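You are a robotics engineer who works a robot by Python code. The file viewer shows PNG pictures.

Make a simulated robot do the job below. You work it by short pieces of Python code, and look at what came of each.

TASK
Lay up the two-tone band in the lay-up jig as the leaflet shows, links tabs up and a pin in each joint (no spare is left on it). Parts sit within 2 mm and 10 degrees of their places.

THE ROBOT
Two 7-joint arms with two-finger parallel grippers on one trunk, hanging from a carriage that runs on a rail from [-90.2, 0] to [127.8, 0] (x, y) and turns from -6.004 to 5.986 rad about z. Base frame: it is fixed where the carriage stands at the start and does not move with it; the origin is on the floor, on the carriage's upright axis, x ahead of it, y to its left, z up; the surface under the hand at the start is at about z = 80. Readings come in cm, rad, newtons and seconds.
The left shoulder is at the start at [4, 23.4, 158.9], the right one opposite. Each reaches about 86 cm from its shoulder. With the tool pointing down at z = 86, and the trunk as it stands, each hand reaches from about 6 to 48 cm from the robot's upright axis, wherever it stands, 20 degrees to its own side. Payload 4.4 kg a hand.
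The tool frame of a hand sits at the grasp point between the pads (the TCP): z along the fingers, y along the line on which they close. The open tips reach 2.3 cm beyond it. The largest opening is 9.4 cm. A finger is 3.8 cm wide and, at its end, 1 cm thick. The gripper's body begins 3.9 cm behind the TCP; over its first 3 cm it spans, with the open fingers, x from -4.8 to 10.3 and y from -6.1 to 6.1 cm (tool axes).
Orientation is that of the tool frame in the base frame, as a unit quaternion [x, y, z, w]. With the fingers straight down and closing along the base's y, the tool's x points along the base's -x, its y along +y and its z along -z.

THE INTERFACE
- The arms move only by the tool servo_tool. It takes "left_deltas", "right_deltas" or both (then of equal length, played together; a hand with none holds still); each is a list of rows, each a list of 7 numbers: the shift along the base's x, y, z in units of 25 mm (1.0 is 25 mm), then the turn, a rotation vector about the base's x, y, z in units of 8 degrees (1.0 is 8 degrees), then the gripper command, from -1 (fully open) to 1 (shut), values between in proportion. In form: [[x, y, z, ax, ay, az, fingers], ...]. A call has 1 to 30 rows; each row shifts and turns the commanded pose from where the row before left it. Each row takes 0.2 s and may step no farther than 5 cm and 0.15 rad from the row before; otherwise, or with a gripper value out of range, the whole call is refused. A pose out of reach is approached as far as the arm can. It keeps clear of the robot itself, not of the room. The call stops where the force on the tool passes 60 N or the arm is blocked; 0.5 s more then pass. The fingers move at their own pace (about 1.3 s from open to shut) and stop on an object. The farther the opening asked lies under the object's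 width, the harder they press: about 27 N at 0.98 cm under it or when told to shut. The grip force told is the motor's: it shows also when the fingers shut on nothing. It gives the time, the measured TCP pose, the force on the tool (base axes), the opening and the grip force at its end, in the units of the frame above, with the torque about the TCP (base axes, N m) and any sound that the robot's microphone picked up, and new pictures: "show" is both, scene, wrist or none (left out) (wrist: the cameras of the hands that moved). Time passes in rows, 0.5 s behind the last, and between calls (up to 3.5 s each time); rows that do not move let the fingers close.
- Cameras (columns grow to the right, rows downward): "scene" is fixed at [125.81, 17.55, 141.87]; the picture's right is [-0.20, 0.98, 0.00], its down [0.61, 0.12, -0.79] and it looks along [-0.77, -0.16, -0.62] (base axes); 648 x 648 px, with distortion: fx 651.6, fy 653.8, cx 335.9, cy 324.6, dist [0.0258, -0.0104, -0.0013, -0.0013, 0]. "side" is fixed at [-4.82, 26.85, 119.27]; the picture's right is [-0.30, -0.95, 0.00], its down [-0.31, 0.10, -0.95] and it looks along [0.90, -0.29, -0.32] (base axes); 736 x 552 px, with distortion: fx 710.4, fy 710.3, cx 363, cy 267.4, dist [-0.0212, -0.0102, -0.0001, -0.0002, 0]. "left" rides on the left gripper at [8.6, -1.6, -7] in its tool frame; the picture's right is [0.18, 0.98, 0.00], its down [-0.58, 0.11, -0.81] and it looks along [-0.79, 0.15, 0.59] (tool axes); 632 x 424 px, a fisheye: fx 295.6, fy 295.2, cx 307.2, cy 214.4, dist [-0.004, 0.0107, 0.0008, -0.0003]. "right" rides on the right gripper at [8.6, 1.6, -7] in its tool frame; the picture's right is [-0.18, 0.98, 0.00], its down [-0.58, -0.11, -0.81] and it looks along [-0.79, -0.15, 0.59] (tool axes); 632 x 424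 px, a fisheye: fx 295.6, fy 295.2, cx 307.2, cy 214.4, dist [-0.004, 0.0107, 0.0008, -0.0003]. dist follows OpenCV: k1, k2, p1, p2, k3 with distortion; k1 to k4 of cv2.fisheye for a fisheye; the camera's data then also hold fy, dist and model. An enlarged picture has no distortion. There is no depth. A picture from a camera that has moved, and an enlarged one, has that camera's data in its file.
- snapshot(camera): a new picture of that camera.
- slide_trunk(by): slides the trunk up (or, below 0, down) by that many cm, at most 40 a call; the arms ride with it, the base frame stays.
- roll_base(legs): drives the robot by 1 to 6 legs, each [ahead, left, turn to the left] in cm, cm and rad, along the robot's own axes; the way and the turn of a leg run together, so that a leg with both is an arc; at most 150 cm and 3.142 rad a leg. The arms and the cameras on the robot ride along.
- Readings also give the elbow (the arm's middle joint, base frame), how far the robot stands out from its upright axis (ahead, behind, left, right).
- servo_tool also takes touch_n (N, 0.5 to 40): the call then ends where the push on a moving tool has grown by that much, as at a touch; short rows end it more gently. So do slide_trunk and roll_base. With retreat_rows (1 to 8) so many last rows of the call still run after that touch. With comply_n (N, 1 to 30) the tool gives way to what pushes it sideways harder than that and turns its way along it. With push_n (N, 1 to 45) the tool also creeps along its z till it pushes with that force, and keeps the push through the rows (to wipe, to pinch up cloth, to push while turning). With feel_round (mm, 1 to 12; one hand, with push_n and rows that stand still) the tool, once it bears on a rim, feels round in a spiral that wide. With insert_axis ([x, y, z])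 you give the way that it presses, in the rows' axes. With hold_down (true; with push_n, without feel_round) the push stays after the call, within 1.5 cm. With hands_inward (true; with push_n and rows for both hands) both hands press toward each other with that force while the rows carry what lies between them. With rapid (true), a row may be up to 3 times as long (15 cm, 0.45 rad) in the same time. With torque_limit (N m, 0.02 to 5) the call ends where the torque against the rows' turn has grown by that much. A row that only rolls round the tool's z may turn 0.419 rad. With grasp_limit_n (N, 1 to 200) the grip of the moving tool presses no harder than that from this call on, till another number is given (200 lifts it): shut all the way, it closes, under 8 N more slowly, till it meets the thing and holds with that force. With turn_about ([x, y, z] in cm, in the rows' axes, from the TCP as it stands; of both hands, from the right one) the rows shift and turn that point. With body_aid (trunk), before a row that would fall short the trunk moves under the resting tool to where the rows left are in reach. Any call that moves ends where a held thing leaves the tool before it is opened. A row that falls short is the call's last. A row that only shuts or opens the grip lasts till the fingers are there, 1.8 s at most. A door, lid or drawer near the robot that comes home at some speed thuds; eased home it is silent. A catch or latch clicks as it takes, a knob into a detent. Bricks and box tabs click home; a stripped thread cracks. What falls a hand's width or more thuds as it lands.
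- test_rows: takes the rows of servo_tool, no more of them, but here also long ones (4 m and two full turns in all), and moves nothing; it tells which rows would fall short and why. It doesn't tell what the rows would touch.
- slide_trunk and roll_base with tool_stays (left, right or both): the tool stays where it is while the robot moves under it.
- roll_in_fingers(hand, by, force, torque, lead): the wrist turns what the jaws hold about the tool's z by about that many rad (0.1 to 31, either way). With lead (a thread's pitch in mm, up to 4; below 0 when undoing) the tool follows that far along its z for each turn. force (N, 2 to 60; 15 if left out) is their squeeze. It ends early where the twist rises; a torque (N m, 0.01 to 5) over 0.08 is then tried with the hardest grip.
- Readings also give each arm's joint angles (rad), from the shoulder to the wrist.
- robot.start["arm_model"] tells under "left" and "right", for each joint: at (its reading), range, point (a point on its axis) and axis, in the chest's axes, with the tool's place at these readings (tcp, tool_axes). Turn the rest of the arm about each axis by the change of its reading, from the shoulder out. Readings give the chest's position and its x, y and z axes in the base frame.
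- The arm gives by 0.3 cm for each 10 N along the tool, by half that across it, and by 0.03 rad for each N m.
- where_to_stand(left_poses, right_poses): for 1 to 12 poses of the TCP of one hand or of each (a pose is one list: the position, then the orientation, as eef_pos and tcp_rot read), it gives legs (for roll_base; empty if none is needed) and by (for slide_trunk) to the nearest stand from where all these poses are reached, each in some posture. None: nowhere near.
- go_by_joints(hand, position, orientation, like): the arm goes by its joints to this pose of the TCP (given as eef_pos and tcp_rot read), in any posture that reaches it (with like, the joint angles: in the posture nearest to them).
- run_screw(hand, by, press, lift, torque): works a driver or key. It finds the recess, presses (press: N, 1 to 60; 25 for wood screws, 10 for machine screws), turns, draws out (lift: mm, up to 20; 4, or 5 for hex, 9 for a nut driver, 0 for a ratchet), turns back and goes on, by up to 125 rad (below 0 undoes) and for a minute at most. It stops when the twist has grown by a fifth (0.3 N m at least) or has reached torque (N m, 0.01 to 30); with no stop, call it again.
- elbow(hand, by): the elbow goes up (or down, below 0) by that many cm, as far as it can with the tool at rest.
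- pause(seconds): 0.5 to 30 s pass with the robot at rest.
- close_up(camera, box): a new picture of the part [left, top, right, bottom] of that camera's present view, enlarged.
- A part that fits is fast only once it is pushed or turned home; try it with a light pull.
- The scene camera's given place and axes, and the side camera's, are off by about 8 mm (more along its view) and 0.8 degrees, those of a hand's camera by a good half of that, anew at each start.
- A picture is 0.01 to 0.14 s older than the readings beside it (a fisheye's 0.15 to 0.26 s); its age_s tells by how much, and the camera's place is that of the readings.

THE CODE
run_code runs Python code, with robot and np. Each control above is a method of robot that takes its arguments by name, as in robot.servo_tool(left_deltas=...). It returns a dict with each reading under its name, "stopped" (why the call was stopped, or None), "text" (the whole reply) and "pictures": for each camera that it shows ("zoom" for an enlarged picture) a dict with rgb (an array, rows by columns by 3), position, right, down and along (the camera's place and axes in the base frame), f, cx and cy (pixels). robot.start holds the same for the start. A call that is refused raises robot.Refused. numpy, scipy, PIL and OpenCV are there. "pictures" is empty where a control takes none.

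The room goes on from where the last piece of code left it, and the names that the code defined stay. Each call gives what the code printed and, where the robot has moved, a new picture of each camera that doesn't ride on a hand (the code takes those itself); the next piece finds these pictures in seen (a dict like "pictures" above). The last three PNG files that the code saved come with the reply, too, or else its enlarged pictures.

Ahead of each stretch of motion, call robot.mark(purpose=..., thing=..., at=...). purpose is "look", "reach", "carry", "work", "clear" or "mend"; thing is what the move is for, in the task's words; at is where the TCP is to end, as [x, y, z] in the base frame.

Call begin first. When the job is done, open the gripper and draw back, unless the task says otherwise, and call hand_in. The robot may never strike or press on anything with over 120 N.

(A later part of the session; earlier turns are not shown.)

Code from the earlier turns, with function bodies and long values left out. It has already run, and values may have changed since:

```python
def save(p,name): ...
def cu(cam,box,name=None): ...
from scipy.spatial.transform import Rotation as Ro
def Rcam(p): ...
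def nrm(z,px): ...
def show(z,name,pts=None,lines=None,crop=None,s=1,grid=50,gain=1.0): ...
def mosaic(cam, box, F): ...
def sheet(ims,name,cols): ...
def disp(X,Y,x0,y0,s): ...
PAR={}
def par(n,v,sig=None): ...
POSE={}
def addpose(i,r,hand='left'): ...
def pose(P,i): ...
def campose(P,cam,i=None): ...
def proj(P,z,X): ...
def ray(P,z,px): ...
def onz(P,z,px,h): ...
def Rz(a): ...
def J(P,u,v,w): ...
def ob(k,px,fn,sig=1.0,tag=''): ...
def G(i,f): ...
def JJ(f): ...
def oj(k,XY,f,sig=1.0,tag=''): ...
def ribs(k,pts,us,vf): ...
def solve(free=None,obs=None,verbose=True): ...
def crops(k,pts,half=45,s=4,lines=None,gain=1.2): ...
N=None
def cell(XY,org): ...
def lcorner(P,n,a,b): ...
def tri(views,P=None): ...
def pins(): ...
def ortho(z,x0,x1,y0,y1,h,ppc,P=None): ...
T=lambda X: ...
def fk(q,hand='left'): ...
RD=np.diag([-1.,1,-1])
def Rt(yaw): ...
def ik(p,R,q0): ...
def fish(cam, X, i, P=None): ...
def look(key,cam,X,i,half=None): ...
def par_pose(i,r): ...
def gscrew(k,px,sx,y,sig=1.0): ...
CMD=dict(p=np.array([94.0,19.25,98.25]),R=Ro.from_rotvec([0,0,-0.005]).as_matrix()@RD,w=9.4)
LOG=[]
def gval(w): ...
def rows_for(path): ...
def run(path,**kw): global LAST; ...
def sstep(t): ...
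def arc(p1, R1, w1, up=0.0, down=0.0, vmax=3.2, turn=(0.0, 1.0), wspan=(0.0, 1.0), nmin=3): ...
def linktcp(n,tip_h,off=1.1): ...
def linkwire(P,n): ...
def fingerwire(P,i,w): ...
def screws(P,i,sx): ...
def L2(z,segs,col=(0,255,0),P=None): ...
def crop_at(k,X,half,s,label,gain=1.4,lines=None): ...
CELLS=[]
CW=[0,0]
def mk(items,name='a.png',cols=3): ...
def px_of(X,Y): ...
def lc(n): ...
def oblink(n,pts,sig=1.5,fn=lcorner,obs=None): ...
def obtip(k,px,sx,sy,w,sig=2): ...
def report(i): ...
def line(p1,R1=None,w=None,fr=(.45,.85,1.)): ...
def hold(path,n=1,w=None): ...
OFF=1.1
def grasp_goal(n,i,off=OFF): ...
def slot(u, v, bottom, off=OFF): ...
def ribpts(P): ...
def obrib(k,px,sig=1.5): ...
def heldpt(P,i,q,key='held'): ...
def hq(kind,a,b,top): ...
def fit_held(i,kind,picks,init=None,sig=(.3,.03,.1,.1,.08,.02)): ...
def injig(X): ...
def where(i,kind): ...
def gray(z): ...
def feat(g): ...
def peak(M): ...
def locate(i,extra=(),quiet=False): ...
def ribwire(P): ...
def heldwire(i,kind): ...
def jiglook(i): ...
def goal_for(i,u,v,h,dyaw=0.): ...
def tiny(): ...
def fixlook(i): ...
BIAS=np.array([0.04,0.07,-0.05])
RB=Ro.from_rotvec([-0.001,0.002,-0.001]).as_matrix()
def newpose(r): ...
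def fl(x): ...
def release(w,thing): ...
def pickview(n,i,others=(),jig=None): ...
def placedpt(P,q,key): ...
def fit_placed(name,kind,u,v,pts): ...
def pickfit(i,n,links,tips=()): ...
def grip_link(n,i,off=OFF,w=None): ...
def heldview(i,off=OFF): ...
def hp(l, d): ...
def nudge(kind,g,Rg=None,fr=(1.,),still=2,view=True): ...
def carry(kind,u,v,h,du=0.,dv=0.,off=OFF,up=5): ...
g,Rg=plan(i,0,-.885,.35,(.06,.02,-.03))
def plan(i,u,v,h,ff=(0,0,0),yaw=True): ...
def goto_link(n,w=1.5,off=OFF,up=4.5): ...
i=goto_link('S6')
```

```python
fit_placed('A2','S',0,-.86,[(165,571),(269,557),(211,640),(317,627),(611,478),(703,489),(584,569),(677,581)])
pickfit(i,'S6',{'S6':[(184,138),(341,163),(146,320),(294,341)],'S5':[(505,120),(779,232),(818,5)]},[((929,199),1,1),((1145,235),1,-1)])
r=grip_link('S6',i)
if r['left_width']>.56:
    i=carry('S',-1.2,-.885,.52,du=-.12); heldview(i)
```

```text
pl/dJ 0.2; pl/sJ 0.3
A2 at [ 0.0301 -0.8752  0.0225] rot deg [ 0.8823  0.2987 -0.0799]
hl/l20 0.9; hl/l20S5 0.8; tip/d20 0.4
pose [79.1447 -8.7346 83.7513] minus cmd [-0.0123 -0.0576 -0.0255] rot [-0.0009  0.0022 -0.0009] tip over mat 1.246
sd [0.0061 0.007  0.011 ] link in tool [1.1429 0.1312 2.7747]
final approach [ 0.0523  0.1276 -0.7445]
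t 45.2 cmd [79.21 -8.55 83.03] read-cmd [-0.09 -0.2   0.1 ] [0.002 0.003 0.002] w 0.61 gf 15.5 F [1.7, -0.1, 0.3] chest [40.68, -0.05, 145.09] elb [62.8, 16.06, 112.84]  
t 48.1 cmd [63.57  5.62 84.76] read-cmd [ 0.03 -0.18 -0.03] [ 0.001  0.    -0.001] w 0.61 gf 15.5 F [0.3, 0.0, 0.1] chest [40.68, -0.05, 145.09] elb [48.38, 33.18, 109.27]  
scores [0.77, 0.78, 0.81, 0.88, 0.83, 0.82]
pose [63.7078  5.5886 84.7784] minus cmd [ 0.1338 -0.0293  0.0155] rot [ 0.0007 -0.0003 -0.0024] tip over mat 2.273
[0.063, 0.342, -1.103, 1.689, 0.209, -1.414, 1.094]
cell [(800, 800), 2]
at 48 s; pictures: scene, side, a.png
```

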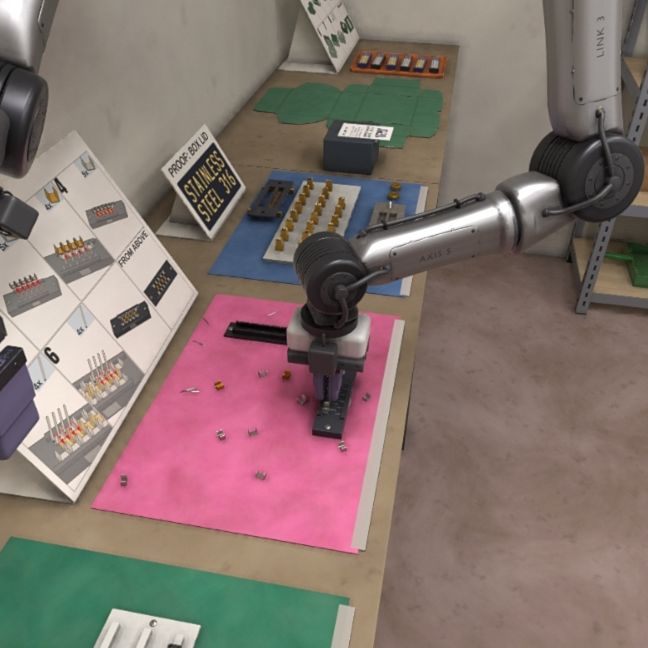

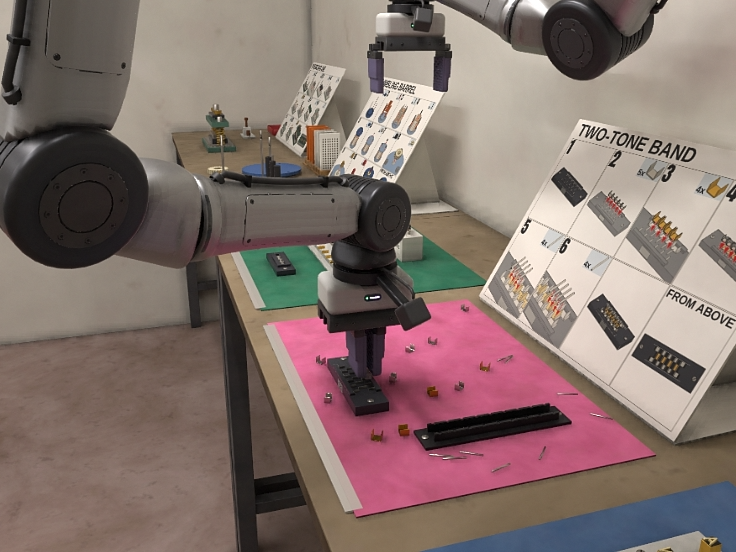

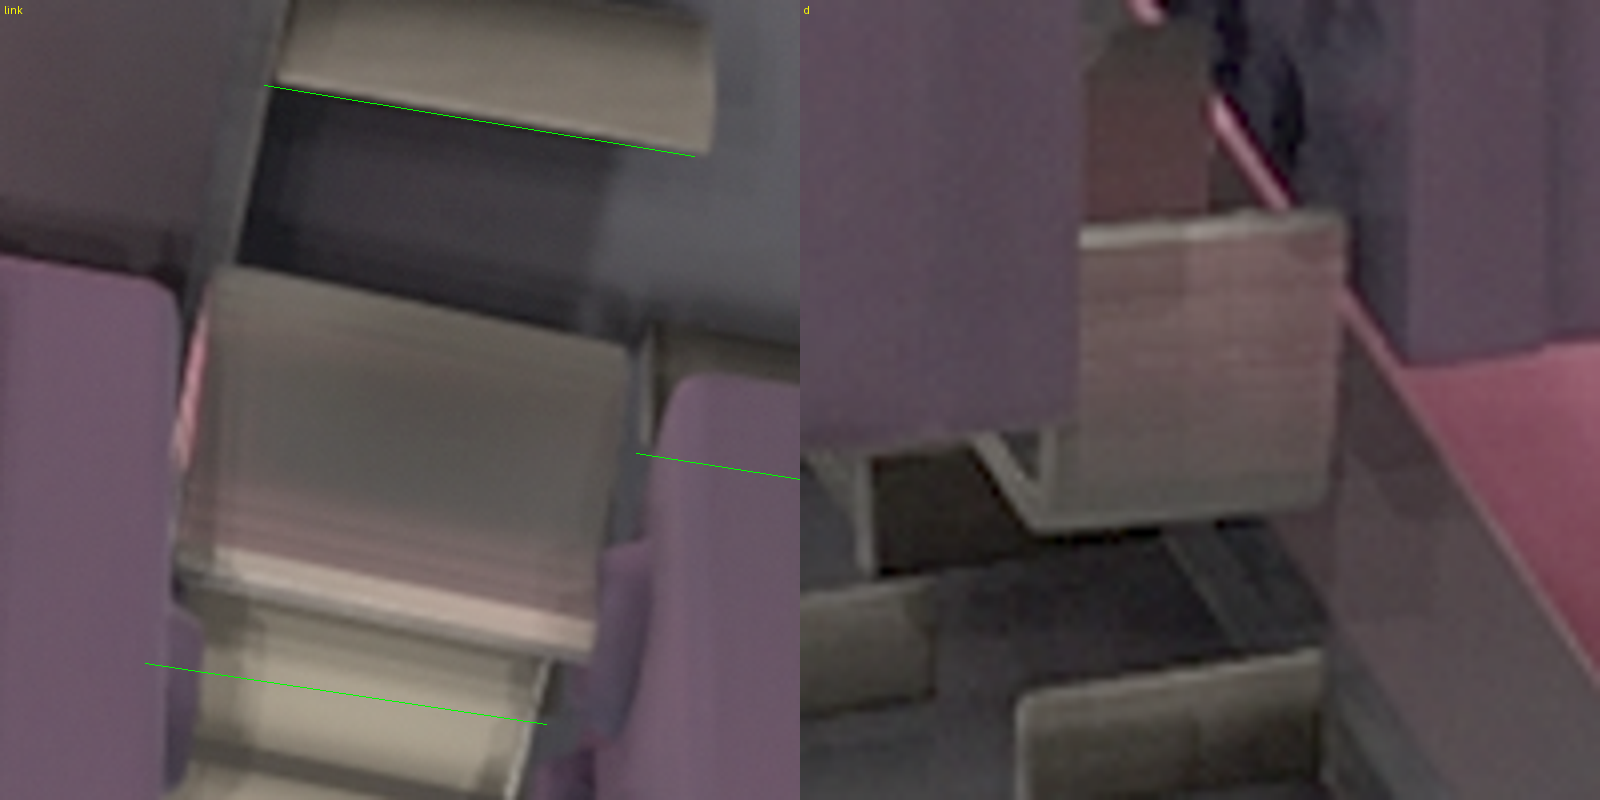

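```python
fit_held(i,'S',hp([(172,568),(592,648),(218,264),(630,348)],[(1345,214),N,(1325,503),(1032,533)]))
g,Rg=plan(i,-1.2,-.885,.35,(.02,.01,-.01))
i=nudge('S',g,Rg,fr=(.6,1.))
```

```text
held/l21 0.7; held/d21 0.6
held [-1.0556  0.0486 -2.7748  0.0731 -0.0099  0.0064] [0.0095 0.0077 0.0108 0.0079 0.0103 0.011 ]
floor centre in jig [-1.1752 -0.9295  0.6092] top [-1.1845 -0.9871  1.3779] tip h 1.086 rot deg [ 4.2854 -0.7024  0.2747]
move [-0.0047  0.0545 -0.204 ] dyaw 0.0 h 0.4152185980391433
t 49.0 cmd [63.57  5.67 84.56] read-cmd [ 0.04 -0.18 -0.06] [ 0.001  0.    -0.001] w 0.61 gf 15.2 F [-0.9, 0.1, 0.9] chest [40.68, -0.05, 145.09] elb [48.38, 33.18, 109.27]  
scores [0.77, 0.7, 0.81, 0.88, 0.89, 0.87]
pose [63.7047  5.5987 84.5528] minus cmd [ 0.1354 -0.0738 -0.0061] rot [ 0.0012  0.0006 -0.0012] tip over mat 2.047
floor centre in jig [-1.1811 -0.9194  0.3847] top [-1.1896 -0.9774  1.1533] tip h 0.861 rot deg [ 4.3122 -0.6448  0.3399]
[0.063, 0.34, -1.103, 1.682, 0.208, -1.407, 1.093]
at 49 s; pictures: scene, side, a.png
```

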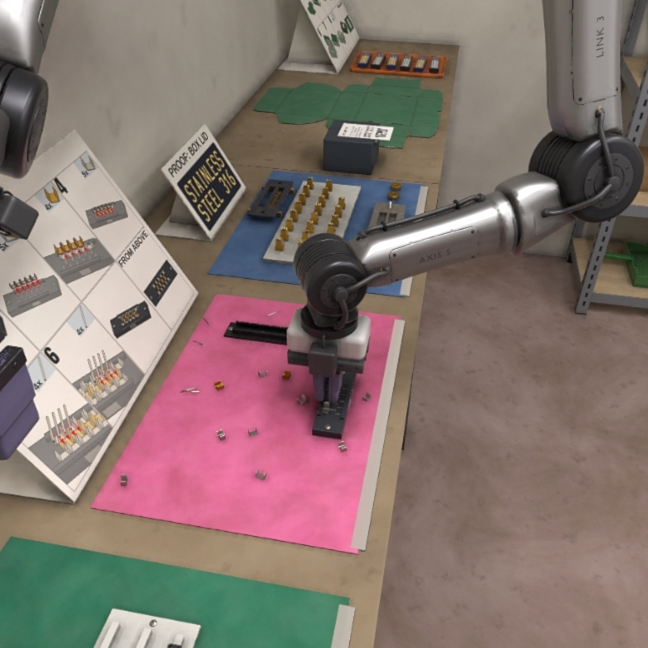

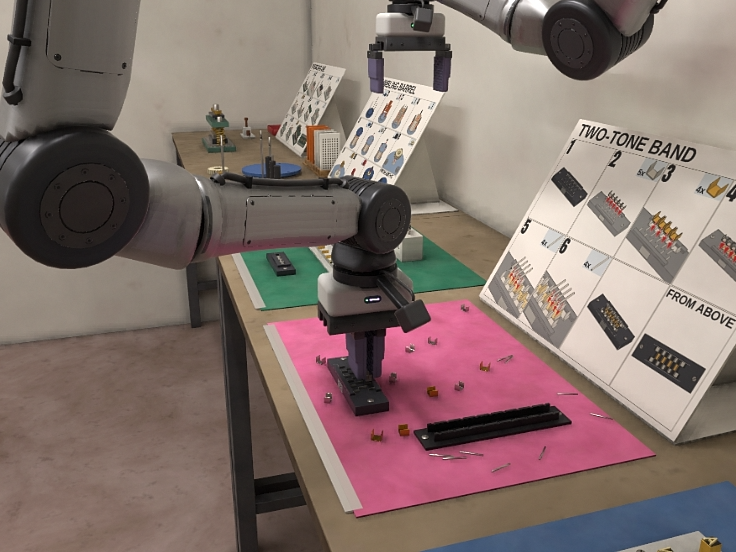

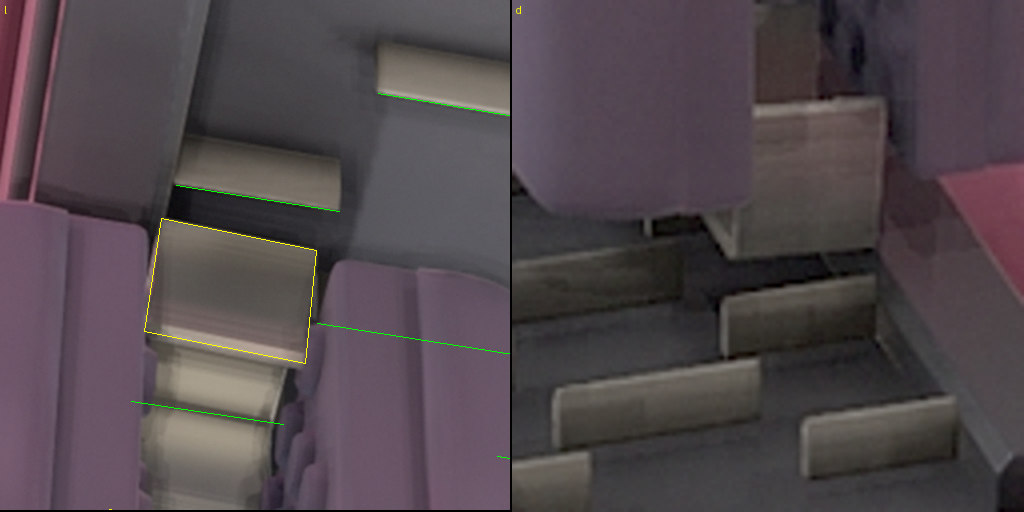

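```python
i=nudge('S',CMD['p']+np.array([-0.01,0.055,0.01]),still=1,view=False)
c=injig(heldpt(PAR,i,(0,0,0)))
if abs(c[0]+1.2)<.05 and -.9<c[1]<-.835:
    r=run(release(1.2,"silver link"))
    i=goto_link('S7'); pickview('S7',i,['S3'],(-.6,-.87))
```

```text
t 49.5 cmd [63.56  5.73 84.57] read-cmd [ 0.08 -0.21 -0.07] [ 0.001  0.    -0.001] w 0.61 gf 15.2 F [-0.7, -0.8, -0.3] chest [40.68, -0.05, 145.09] elb [48.77, 33.36, 109.09]  
scores [0.78, 0.72, 0.79, 0.82, 0.89, 0.82]
pose [63.6811  5.7042 84.556 ] minus cmd [ 0.1219 -0.0233 -0.0129] rot [ 0.0011  0.0003 -0.0016] tip over mat 2.050
floor centre in jig [-1.2038 -0.8138  0.3875] top [-1.2125 -0.8717  1.1562] tip h 0.864 rot deg [ 4.3081 -0.6631  0.3216]
[0.063, 0.344, -1.103, 1.684, 0.209, -1.405, 1.093]
at 50 s; pictures: scene, side, a.png
```

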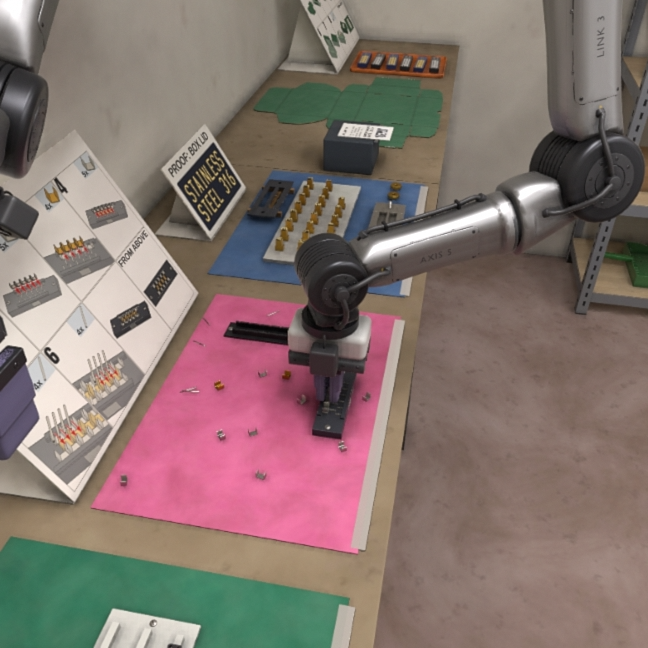

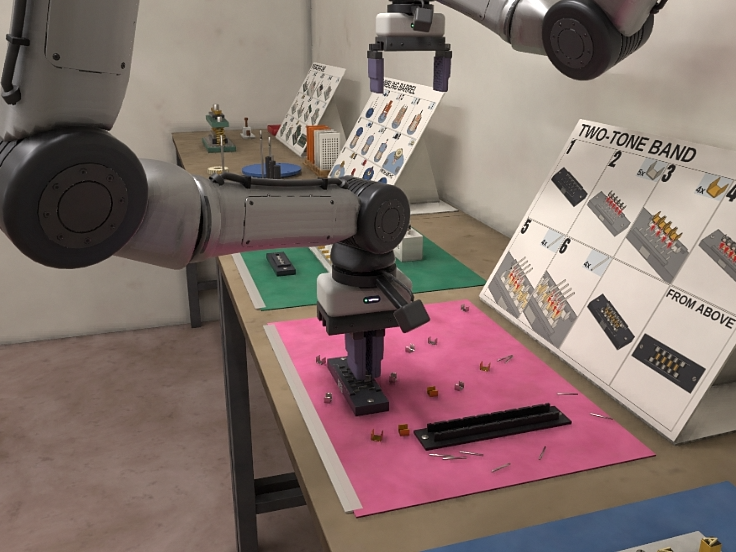

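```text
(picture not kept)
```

```python
def wrist(dx,dy,dz=0.):
    # shift the finger tips by turning about the wrist's centre
    c=CMD['p']-CMD['R']@np.array([0,0,16.2]); L=19.0
    Q=Ro.from_rotvec([dy/L,-dx/L,0]).as_matrix()
    return c+Q@(CMD['p']-c)+[0,0,dz],Q@CMD['R']
i=nudge('S',*wrist(0,-.05),still=1,view=False)
c=injig(heldpt(PAR,i,(0,0,0)))
if abs(c[0]+1.2)<.05 and -.9<c[1]<-.83:
    r=run(release(1.2,"silver link"))
    i=goto_link('S7'); pickview('S7',i,['S3'],(-.6,-.87))
```

```text
t 50.0 cmd [63.56  5.68 84.57] read-cmd [ 0.08 -0.17 -0.07] [ 0.004 -0.    -0.001] w 0.61 gf 15.4 F [-0.4, -0.6, 1.2] chest [40.68, -0.05, 145.09] elb [48.77, 33.36, 109.09]  
scores [0.75, 0.74, 0.83, 0.86, 0.87, 0.88]
pose [63.679   5.6952 84.5537] minus cmd [ 0.1198  0.0104 -0.0152] rot [ 0.0039  0.0003 -0.0017] tip over mat 2.048
floor centre in jig [-1.206  -0.8222  0.3853] top [-1.2147 -0.8802  1.1539] tip h 0.862 rot deg [ 4.3156 -0.6623  0.314 ]
[0.063, 0.344, -1.103, 1.684, 0.208, -1.407, 1.093]
at 50 s; pictures: scene, side, a.png
```

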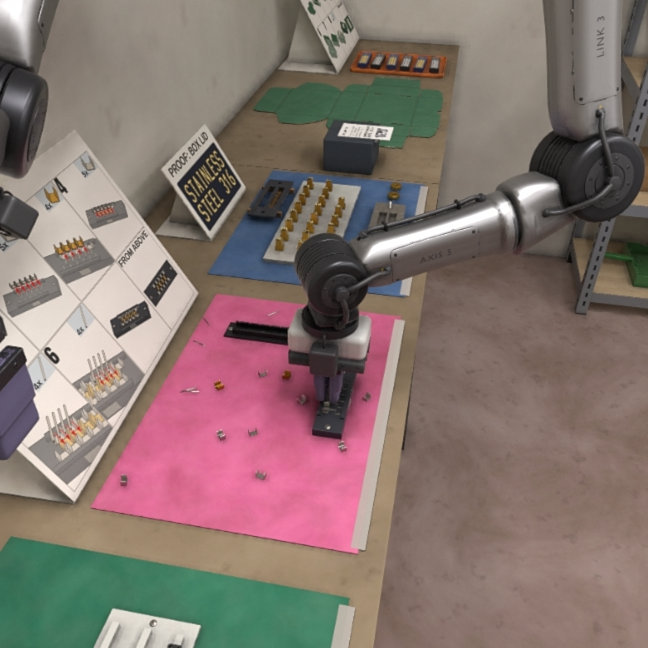

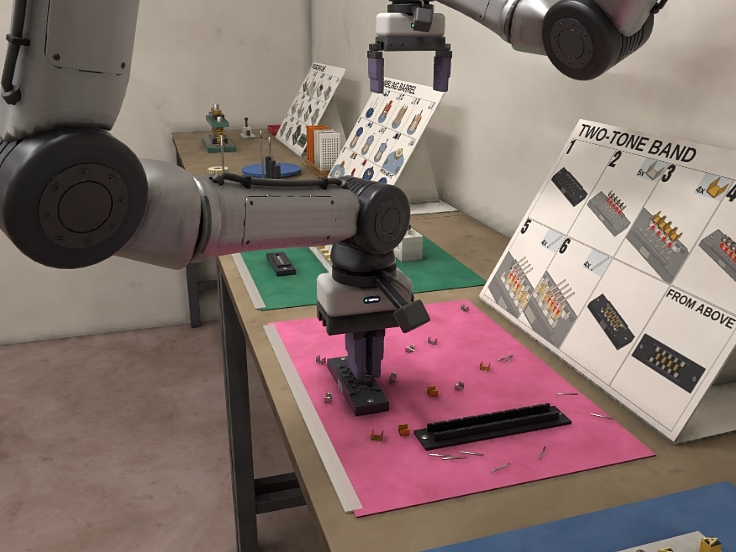

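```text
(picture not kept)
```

```python
i=nudge('S',*wrist(0,-.05),still=1,view=False)
c=injig(heldpt(PAR,i,(0,0,0)))
if abs(c[0]+1.2)<.05 and -.91<c[1]<-.82:
    r=run(release(1.2,"silver link"))
    i=goto_link('S7'); pickview('S7',i,['S3'],(-.6,-.87))
```

```text
t 50.5 cmd [63.56  5.64 84.57] read-cmd [ 0.08 -0.13 -0.07] [ 0.006 -0.    -0.001] w 0.61 gf 15.3 F [-0.5, -0.6, -0.1] chest [40.68, -0.05, 145.09] elb [48.77, 33.36, 109.09]  
scores [0.74, 0.75, 0.82, 0.91, 0.81, 0.87]
pose [63.6829  5.6966 84.5551] minus cmd [ 0.1236  0.0544 -0.014 ] rot [ 0.0066  0.0001 -0.0021] tip over mat 2.049
floor centre in jig [-1.2015 -0.82    0.3864] top [-1.2104 -0.8781  1.1551] tip h 0.863 rot deg [ 4.3232 -0.6754  0.2891]
[0.063, 0.344, -1.103, 1.684, 0.208, -1.407, 1.093]
at 51 s; pictures: scene, side, a.png
```

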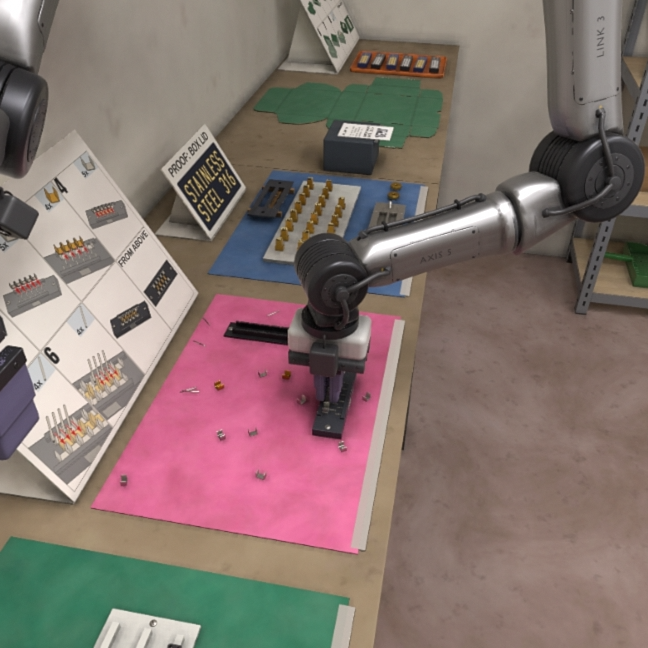

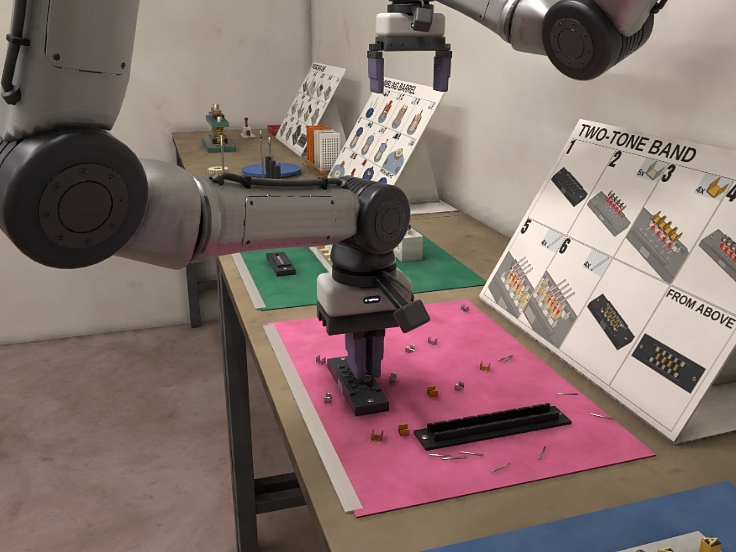

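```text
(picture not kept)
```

```python
prev=None
ids={}
for j in [6,7,8,11,13,14,15,17,18,19,21,22,23,24,25]:
    p,R=pose(PAR,j)
    # find log entry
    k=int(np.argmin([np.linalg.norm(c['p']+BIAS-POSE[j][0]) if j>11 else np.linalg.norm(np.array(l['left_eef_pos'])-POSE[j][0]) for c,l in LOG]))
    c,l=LOG[k]; q=np.radians(np.round(np.degrees(l['left_joint angles']),1))
    f=fk(q)[0]+np.array(l['chest position'])
    Jm=np.array([(fk(q+1e-4*e)[0]-fk(q)[0])/1e-4 for e in np.eye(7)]).T
    print(j,'off',np.round(p-c['p'],3),'vis-fk',np.round(p-f,3),np.round(np.degrees(q),1),'' if prev is None else ('dcmd',np.round(c['p']-prev[0],3),'dvis',np.round(p-prev[1],3)))
    prev=(c['p'],p)
print(np.round(Jm*np.radians(.1),3))
```

```text
6 off [ 0.056  0.083 -0.044] vis-fk [ 0.089 -0.151 -0.037] [  0.3  14.3 -51.2  94.    9.1 -82.7  51.2] 
7 off [ 0.078 -0.056  0.007] vis-fk [ 0.169 -0.102 -0.039] [  0.5  14.  -51.5  92.8   9.1 -81.8  50.7] ('dcmd', array([ 0.045,  0.012, -0.56 ]), 'dvis', array([ 0.067, -0.127, -0.509]))
8 off [ 0.069  0.018 -0.045] vis-fk [ 0.149 -0.115 -0.029] [  0.4  14.3 -51.4  93.    9.2 -81.7  50.6] ('dcmd', array([-0.027,  0.143,  0.04 ]), 'dvis', array([-0.036,  0.218, -0.012]))
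11 off [ 0.043  0.056 -0.029] vis-fk [ 0.127 -0.114 -0.05 ] [  0.4  14.2 -51.4  92.7   9.1 -81.5  50.6] ('dcmd', array([ 0.005, -0.045, -0.17 ]), 'dvis', array([-0.02 , -0.007, -0.154]))
13 off [ 0.067  0.067 -0.069] vis-fk [ 0.049 -0.073 -0.119] [ -0.9  14.8 -52.2  94.8   8.4 -82.4  52.3] ('dcmd', array([-1.409, -0.112,  0.364]), 'dvis', array([-1.385, -0.1  ,  0.324]))
14 off [-0.013  0.026 -0.024] vis-fk [ 0.051 -0.199 -0.064] [ -0.9  14.8 -52.2  94.5   8.3 -82.2  52.3] ('dcmd', array([ 0.085, -0.   , -0.156]), 'dvis', array([ 0.005, -0.041, -0.111]))
15 off [-0.01   0.035  0.019] vis-fk [ 0.021 -0.214 -0.063] [ -0.8  14.8 -52.1  94.4   8.4 -82.2  52.2] ('dcmd', array([ 0.088,  0.035, -0.05 ]), 'dvis', array([ 0.091,  0.044, -0.007]))
17 off [ 0.076 -0.008 -0.033] vis-fk [ 0.045 -0.015  0.08 ] [  4.4  19.1 -62.3  95.7  12.9 -80.9  61.5] ('dcmd', array([-1.373, -0.034,  0.176]), 'dvis', array([-1.287, -0.078,  0.124]))
18 off [ 0.037 -0.015  0.096] vis-fk [-0.041 -0.054  0.074] [  4.7  19.  -62.1  95.   13.1 -80.5  61.2] ('dcmd', array([ 0.333,  0.087, -0.337]), 'dvis', array([ 0.294,  0.081, -0.208]))
19 off [ 0.068 -0.022  0.021] vis-fk [0.074 0.019 0.053] [  4.6  19.  -62.1  95.3  13.1 -80.7  61.2] ('dcmd', array([-0.015,  0.   ,  0.17 ]), 'dvis', array([ 0.016, -0.007,  0.095]))
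21 off [ 0.134 -0.029  0.015] vis-fk [ 0.046 -0.017  0.084] [  3.6  19.6 -63.2  96.8  12.  -81.   62.7] ('dcmd', array([-1.488, -0.087,  0.167]), 'dvis', array([-1.423, -0.094,  0.161]))
22 off [ 0.135 -0.074 -0.006] vis-fk [0.    0.015 0.043] [  3.6  19.5 -63.2  96.4  11.9 -80.6  62.6] ('dcmd', array([-0.005,  0.054, -0.204]), 'dvis', array([-0.003,  0.01 , -0.226]))
23 off [ 0.122 -0.023 -0.013] vis-fk [-0.024 -0.013  0.054] [  3.6  19.7 -63.2  96.5  12.  -80.5  62.6] ('dcmd', array([-0.01 ,  0.055,  0.01 ]), 'dvis', array([-0.024,  0.105,  0.003]))
24 off [ 0.12   0.01  -0.015] vis-fk [-0.038 -0.06   0.052] [  3.6  19.7 -63.2  96.5  11.9 -80.6  62.6] ('dcmd', array([ 0.   , -0.043,  0.   ]), 'dvis', array([-0.002, -0.009, -0.002]))
25 off [ 0.124  0.054 -0.014] vis-fk [-0.034 -0.059  0.053] [  3.6  19.7 -63.2  96.5  11.9 -80.6  62.6] ('dcmd', array([ 0.   , -0.043,  0.   ]), 'dvis', array([0.004, 0.001, 0.001]))
[[ 0.106  0.002  0.065  0.008 -0.025  0.013  0.   ]
 [ 0.     0.108  0.025 -0.043 -0.013 -0.025 -0.   ]
 [ 0.033 -0.031  0.013  0.054 -0.    -0.     0.   ]]
at 51 s; pictures: none, as the robot has not moved
```

```python
BIAS=np.array([0.07,0.0,-0.02]); RB=Ro.from_rotvec([0.000,0.0015,-0.001]).as_matrix()
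r=run(release(1.2,"silver link"))
i=goto_link('S7'); pickview('S7',i,['S3'],(-.6,-.87))
```

```text
t 51.3 cmd [63.56  5.64 84.57] read-cmd [ 0.08 -0.05  0.05] [-0.002 -0.002 -0.001] w 1.24 gf 0.0 F [-0.5, -0.2, -1.1] chest [40.68, -0.05, 145.09] elb [48.48, 33.48, 109.11]  
t 55.4 cmd [77.5   1.3  83.75] read-cmd [ 0.17 -0.08 -0.09] [-0.003  0.005 -0.003] w 1.54 gf 0.0 F [-0.9, -0.4, -0.1] chest [40.68, -0.05, 145.04] elb [51.48, 19.48, 108.38]  
cell [(420, 420), 3]
at 55 s; pictures: scene, side, a.png
```

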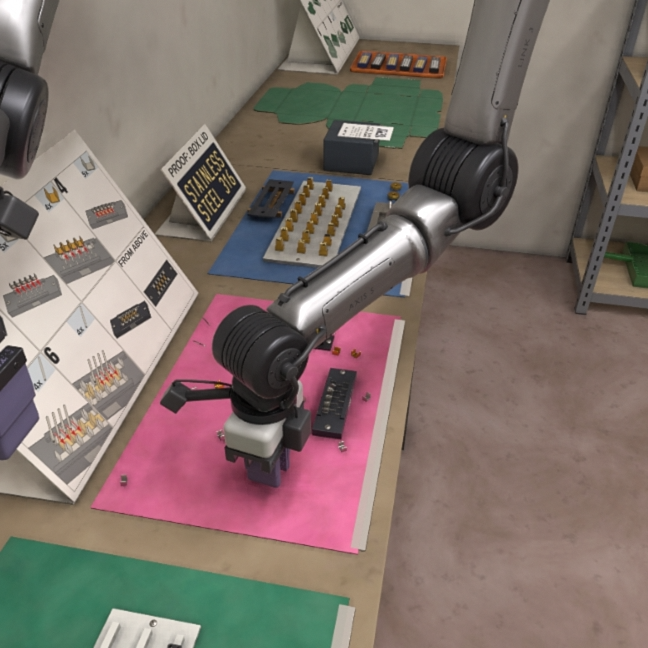

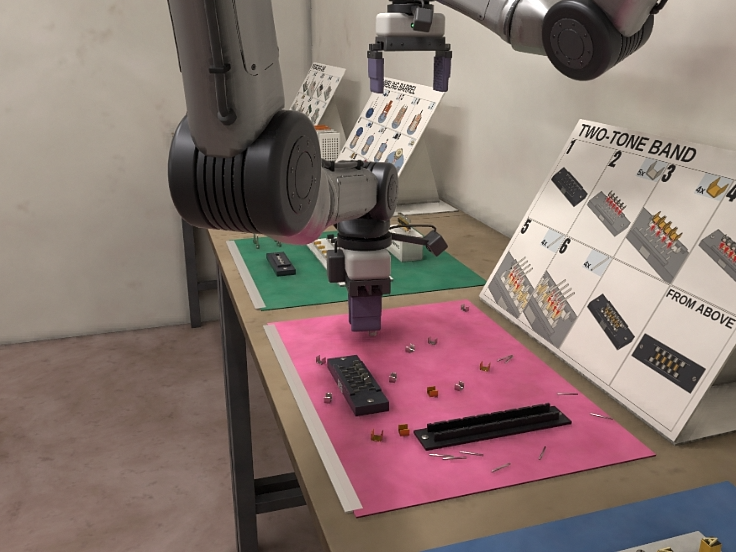

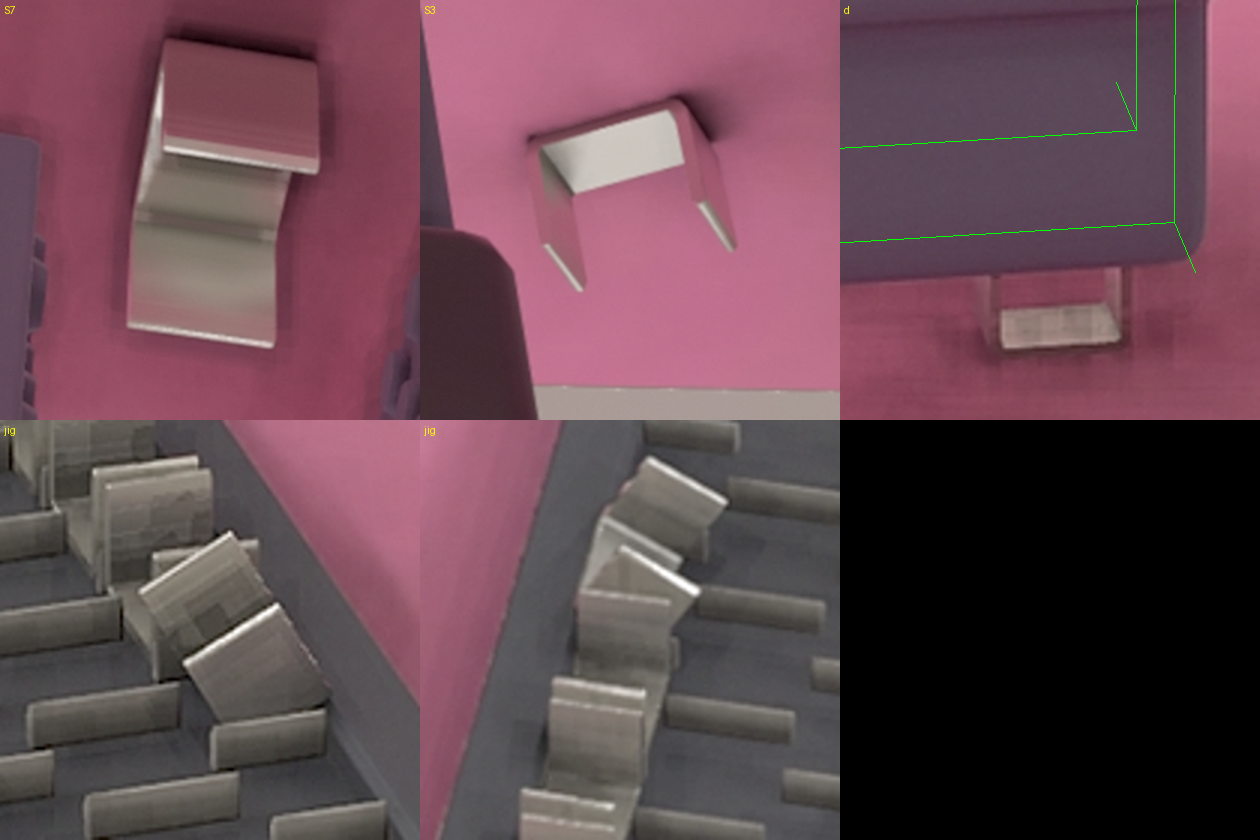

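```python
key='pl_x'; par(key,[-1.2,-.93,.15,-.47,0,0],np.array([.3,.3,.2,.3,.2,.2]))
obs=[]
for XY,ab in [((139,594),(1,1)),((231,533),(1,-1)),((184,664),(-1,1)),((277,603),(-1,-1)),((650,458),(-1,-1)),((727,503),(-1,1)),((621,548),(1,-1)),((699,594),(1,1))]:
    k,px=px_of(*XY); obs.append((k,px,lambda P,q=hq('S',*ab,1):placedpt(P,q,key),.5,'pl'))
solve([key],obs); h=PAR[key]; print(h[:3],np.degrees(h[3:]))
for b in(-1,1):
    for a in(-1,1): print(a,b,injig(placedpt(PAR,(a*.45,b*.34,0),key)),injig(placedpt(PAR,(a*.49,b*.34,.78),key)))
CS7=(list(CELLS),list(CW)); iS7=i
X=J(PAR,-1.2,-.87,.4); sheet([crop_at('dJ',X,60,6,'d',1.6)[0],crop_at('sJ',X,60,6,'s',1.6)[0]],'a.png',2)
```

```text
pl/dJ 0.2; pl/sJ 0.2
[-1.2219 -1.0414  0.1772] [-29.3022   1.2802  -0.9787]
-1 -1 [-1.6754 -1.3279  0.3513] [-1.6954 -0.9455  1.032 ]
1 -1 [-0.7757 -1.3477  0.3359] [-0.7157 -0.967   1.0153]
-1 1 [-1.6681 -0.735   0.0184] [-1.6881 -0.3526  0.6991]
1 1 [-0.7684 -0.7548  0.003 ] [-0.7084 -0.3741  0.6824]
at 55 s; pictures: a.png
```

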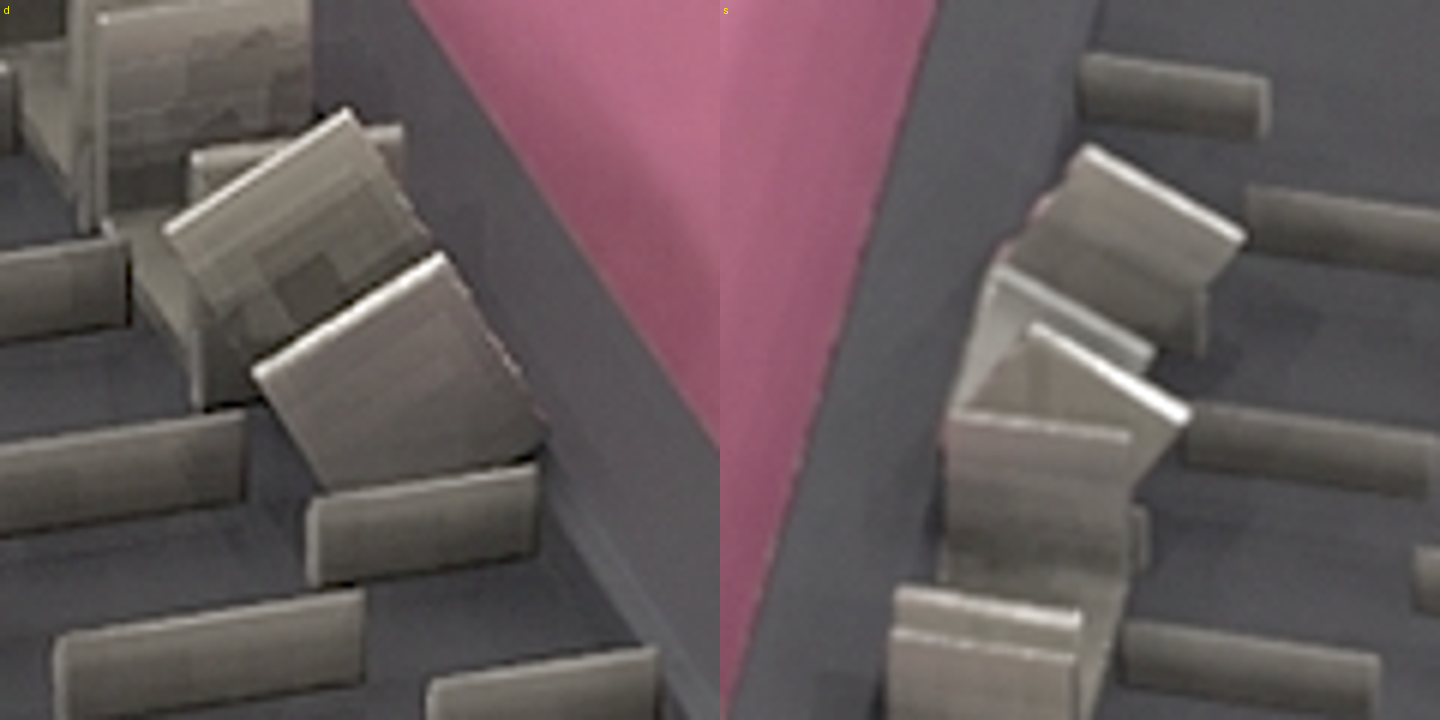

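```python
p=J(PAR,-2.66,-.85,.50+2.3)
robot.mark(purpose="mend",thing="tilted silver link",at=fl(p))
r=run(hold(arc(p-BIAS,RB.T@Rt(0),1.9,up=4,down=4,turn=(.05,.8)),3)); i=newpose(r); X=jiglook(i); locate(i,quiet=True); print(injig(pose(PAR,i)[0]+pose(PAR,i)[1]@[0,0,2.3]))
X=J(PAR,-1.2,-.87,.4); sheet([crop_at('l%d'%i,X,200,1.5,'l',1.5)[0],crop_at('s%d'%i,X,75,4,'s',1.6)[0]],'a.png',2)
```

```text
t 59.3 cmd [61.1   5.72 84.21] read-cmd [-0.   -0.1  -0.08] [ 0.002  0.006 -0.003] w 1.92 gf 0.1 F [1.0, -0.5, 0.1] chest [40.67, 0.01, 145.09] elb [46.79, 33.73, 108.93]  
scores [0.66, 0.67, 0.67, 0.82, 0.73, 0.78]
pose [61.1365  5.7373 84.1447] minus cmd [ 0.0325  0.0137 -0.0673] rot [ 0.0023  0.0052 -0.0041] tip over mat 1.639
[-2.7061 -0.831   0.4527]
at 59 s; pictures: scene, side, a.png
```

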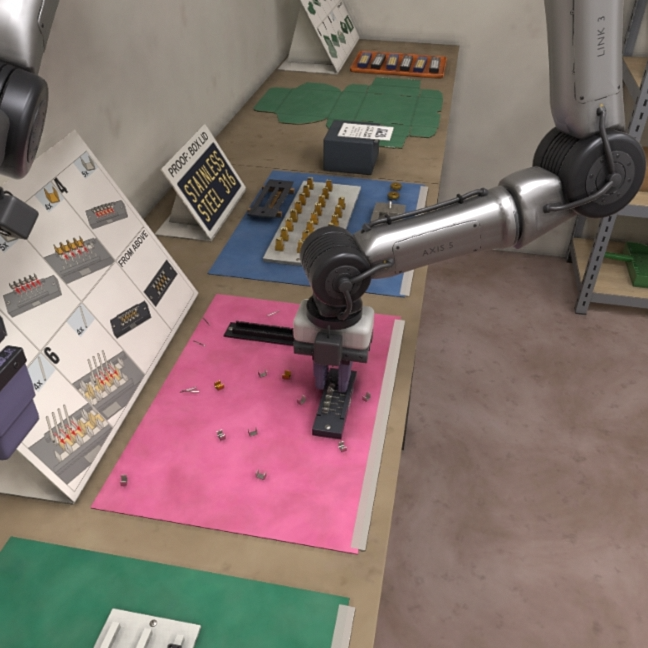

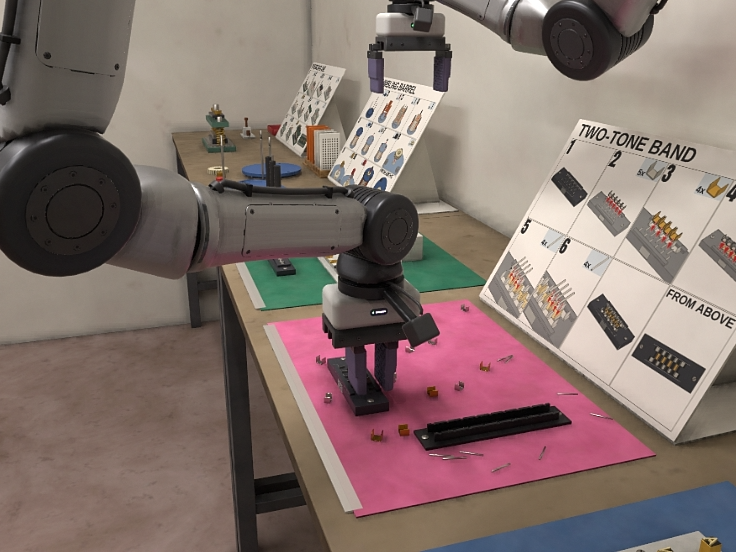

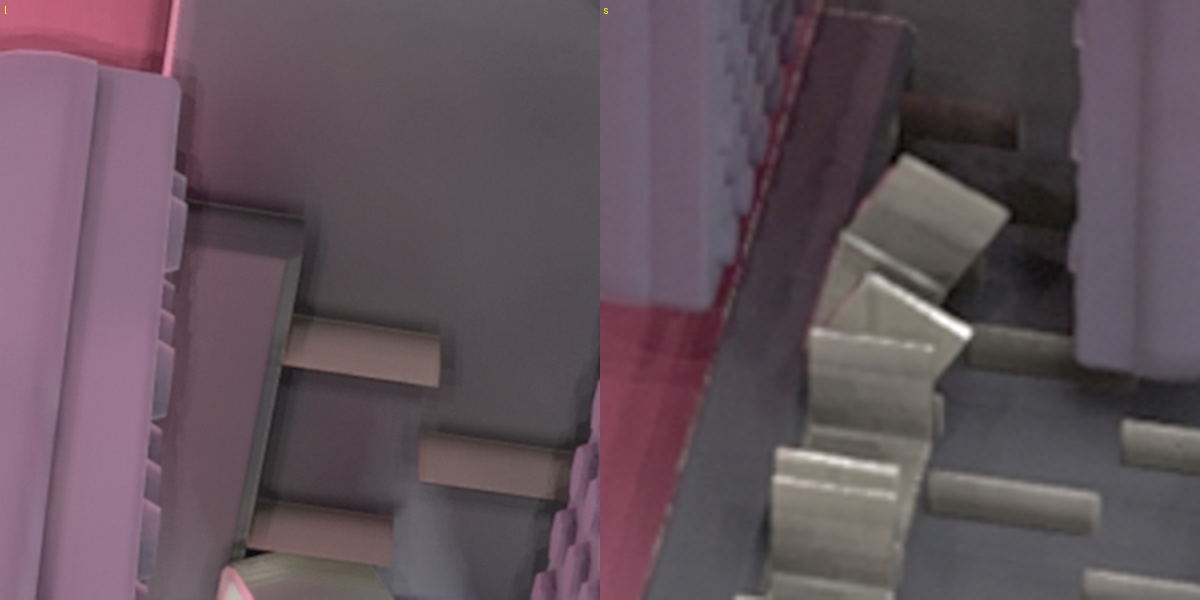

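```python
r=run([(CMD['p'],CMD['R'],.72)],grasp_limit_n=4); i=newpose(r); X=jiglook(i); locate(i,quiet=True); print(injig(pose(PAR,i)[0]+pose(PAR,i)[1]@[0,0,2.3]))
X=J(PAR,-1.2,-.87,.4); look('lx','left',X,i,45); sheet([crop_at('lx',X,200,1.5,'l',1.5)[0],crop_at('s%d'%i,X,75,4,'s',1.6)[0]],'a.png',2)
```

```text
t 60.9 cmd [61.1   5.72 84.21] read-cmd [-0.   -0.01 -0.02] [-0.     0.005 -0.003] w 0.82 gf 2.8 F [0.2, 0.9, 2.6] chest [40.67, 0.02, 145.1] elb [46.79, 33.73, 108.93]  
scores [0.66, 0.63, 0.69, 0.81, 0.74, 0.79]
pose [61.1339  5.7306 84.2243] minus cmd [0.0299 0.0069 0.0122] rot [ 0.0011  0.0049 -0.0046] tip over mat 1.719
[-2.7078 -0.8405  0.5322]
at 61 s; pictures: scene, side, a.png
```

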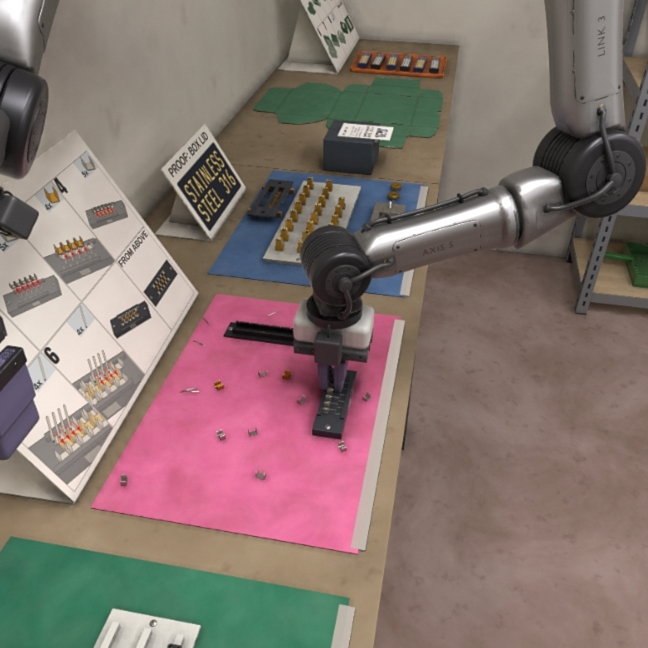

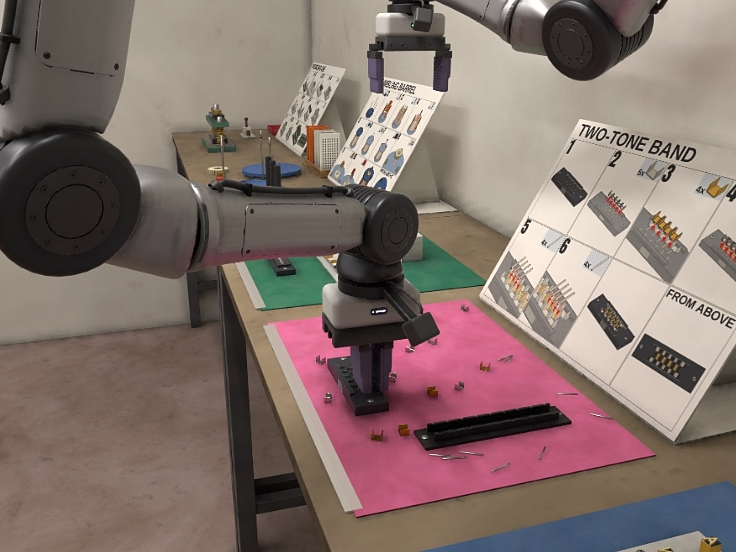

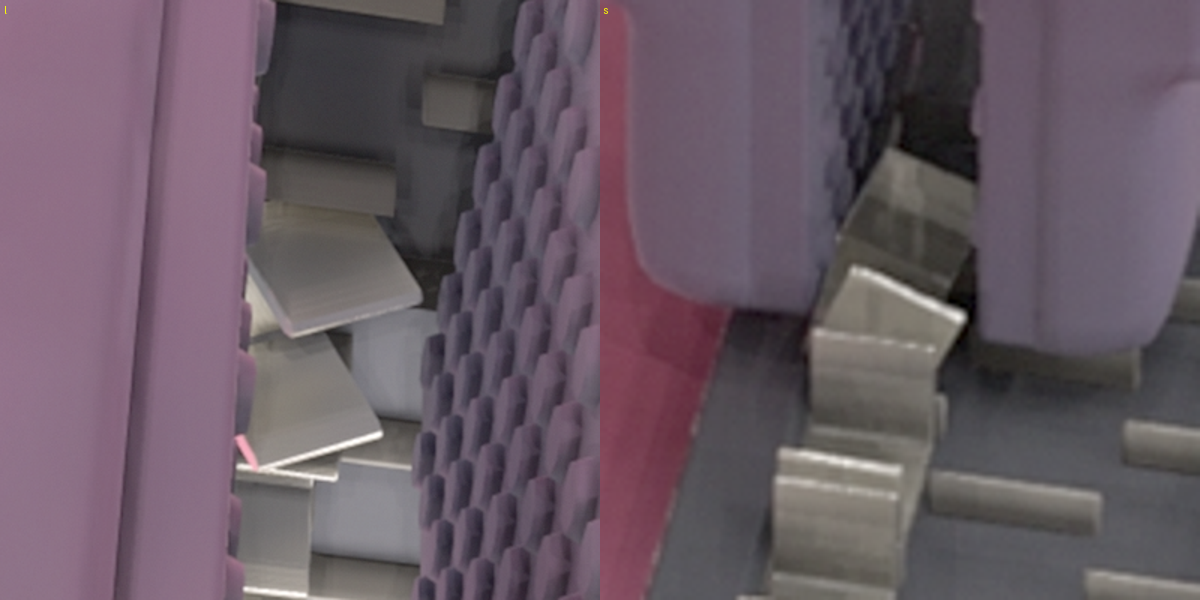

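```python
path=hold(line(CMD['p']+[0,0,.3],fr=(1.,)),1,w=.5)
q,Q,w=path[-1]; path+=[(q+[0,0,.35],Q,w)]*2
r=run(path,grasp_limit_n=20); i=newpose(r); X=jiglook(i); locate(i,quiet=True); print(injig(pose(PAR,i)[0]+pose(PAR,i)[1]@[0,0,2.3]))
X=J(PAR,-1.2,-.87,1.); look('lx','left',X,i,45); mk([crop_at('lx',X,200,1.5,'l',1.5),crop_at('s%d'%i,X,75,4,'s',1.6)],'a.png',2)
```

```text
t 62.1 cmd [61.1   5.72 84.86] read-cmd [0.05 0.06 0.06] [ 0.002  0.006 -0.003] w 0.63 gf 3.9 F [-0.3, -0.5, -0.8] chest [40.67, 0.01, 145.09] elb [47.03, 34.11, 109.06]  
scores [0.58, 0.58, 0.67, 0.79, 0.75, 0.79]
pose [61.114   5.7336 84.8625] minus cmd [0.01   0.0099 0.0004] rot [ 0.002   0.0049 -0.0044] tip over mat 2.357
[-2.7278 -0.8354  1.1704]
cell [(600, 600), 2]
at 62 s; pictures: scene, side, a.png
```

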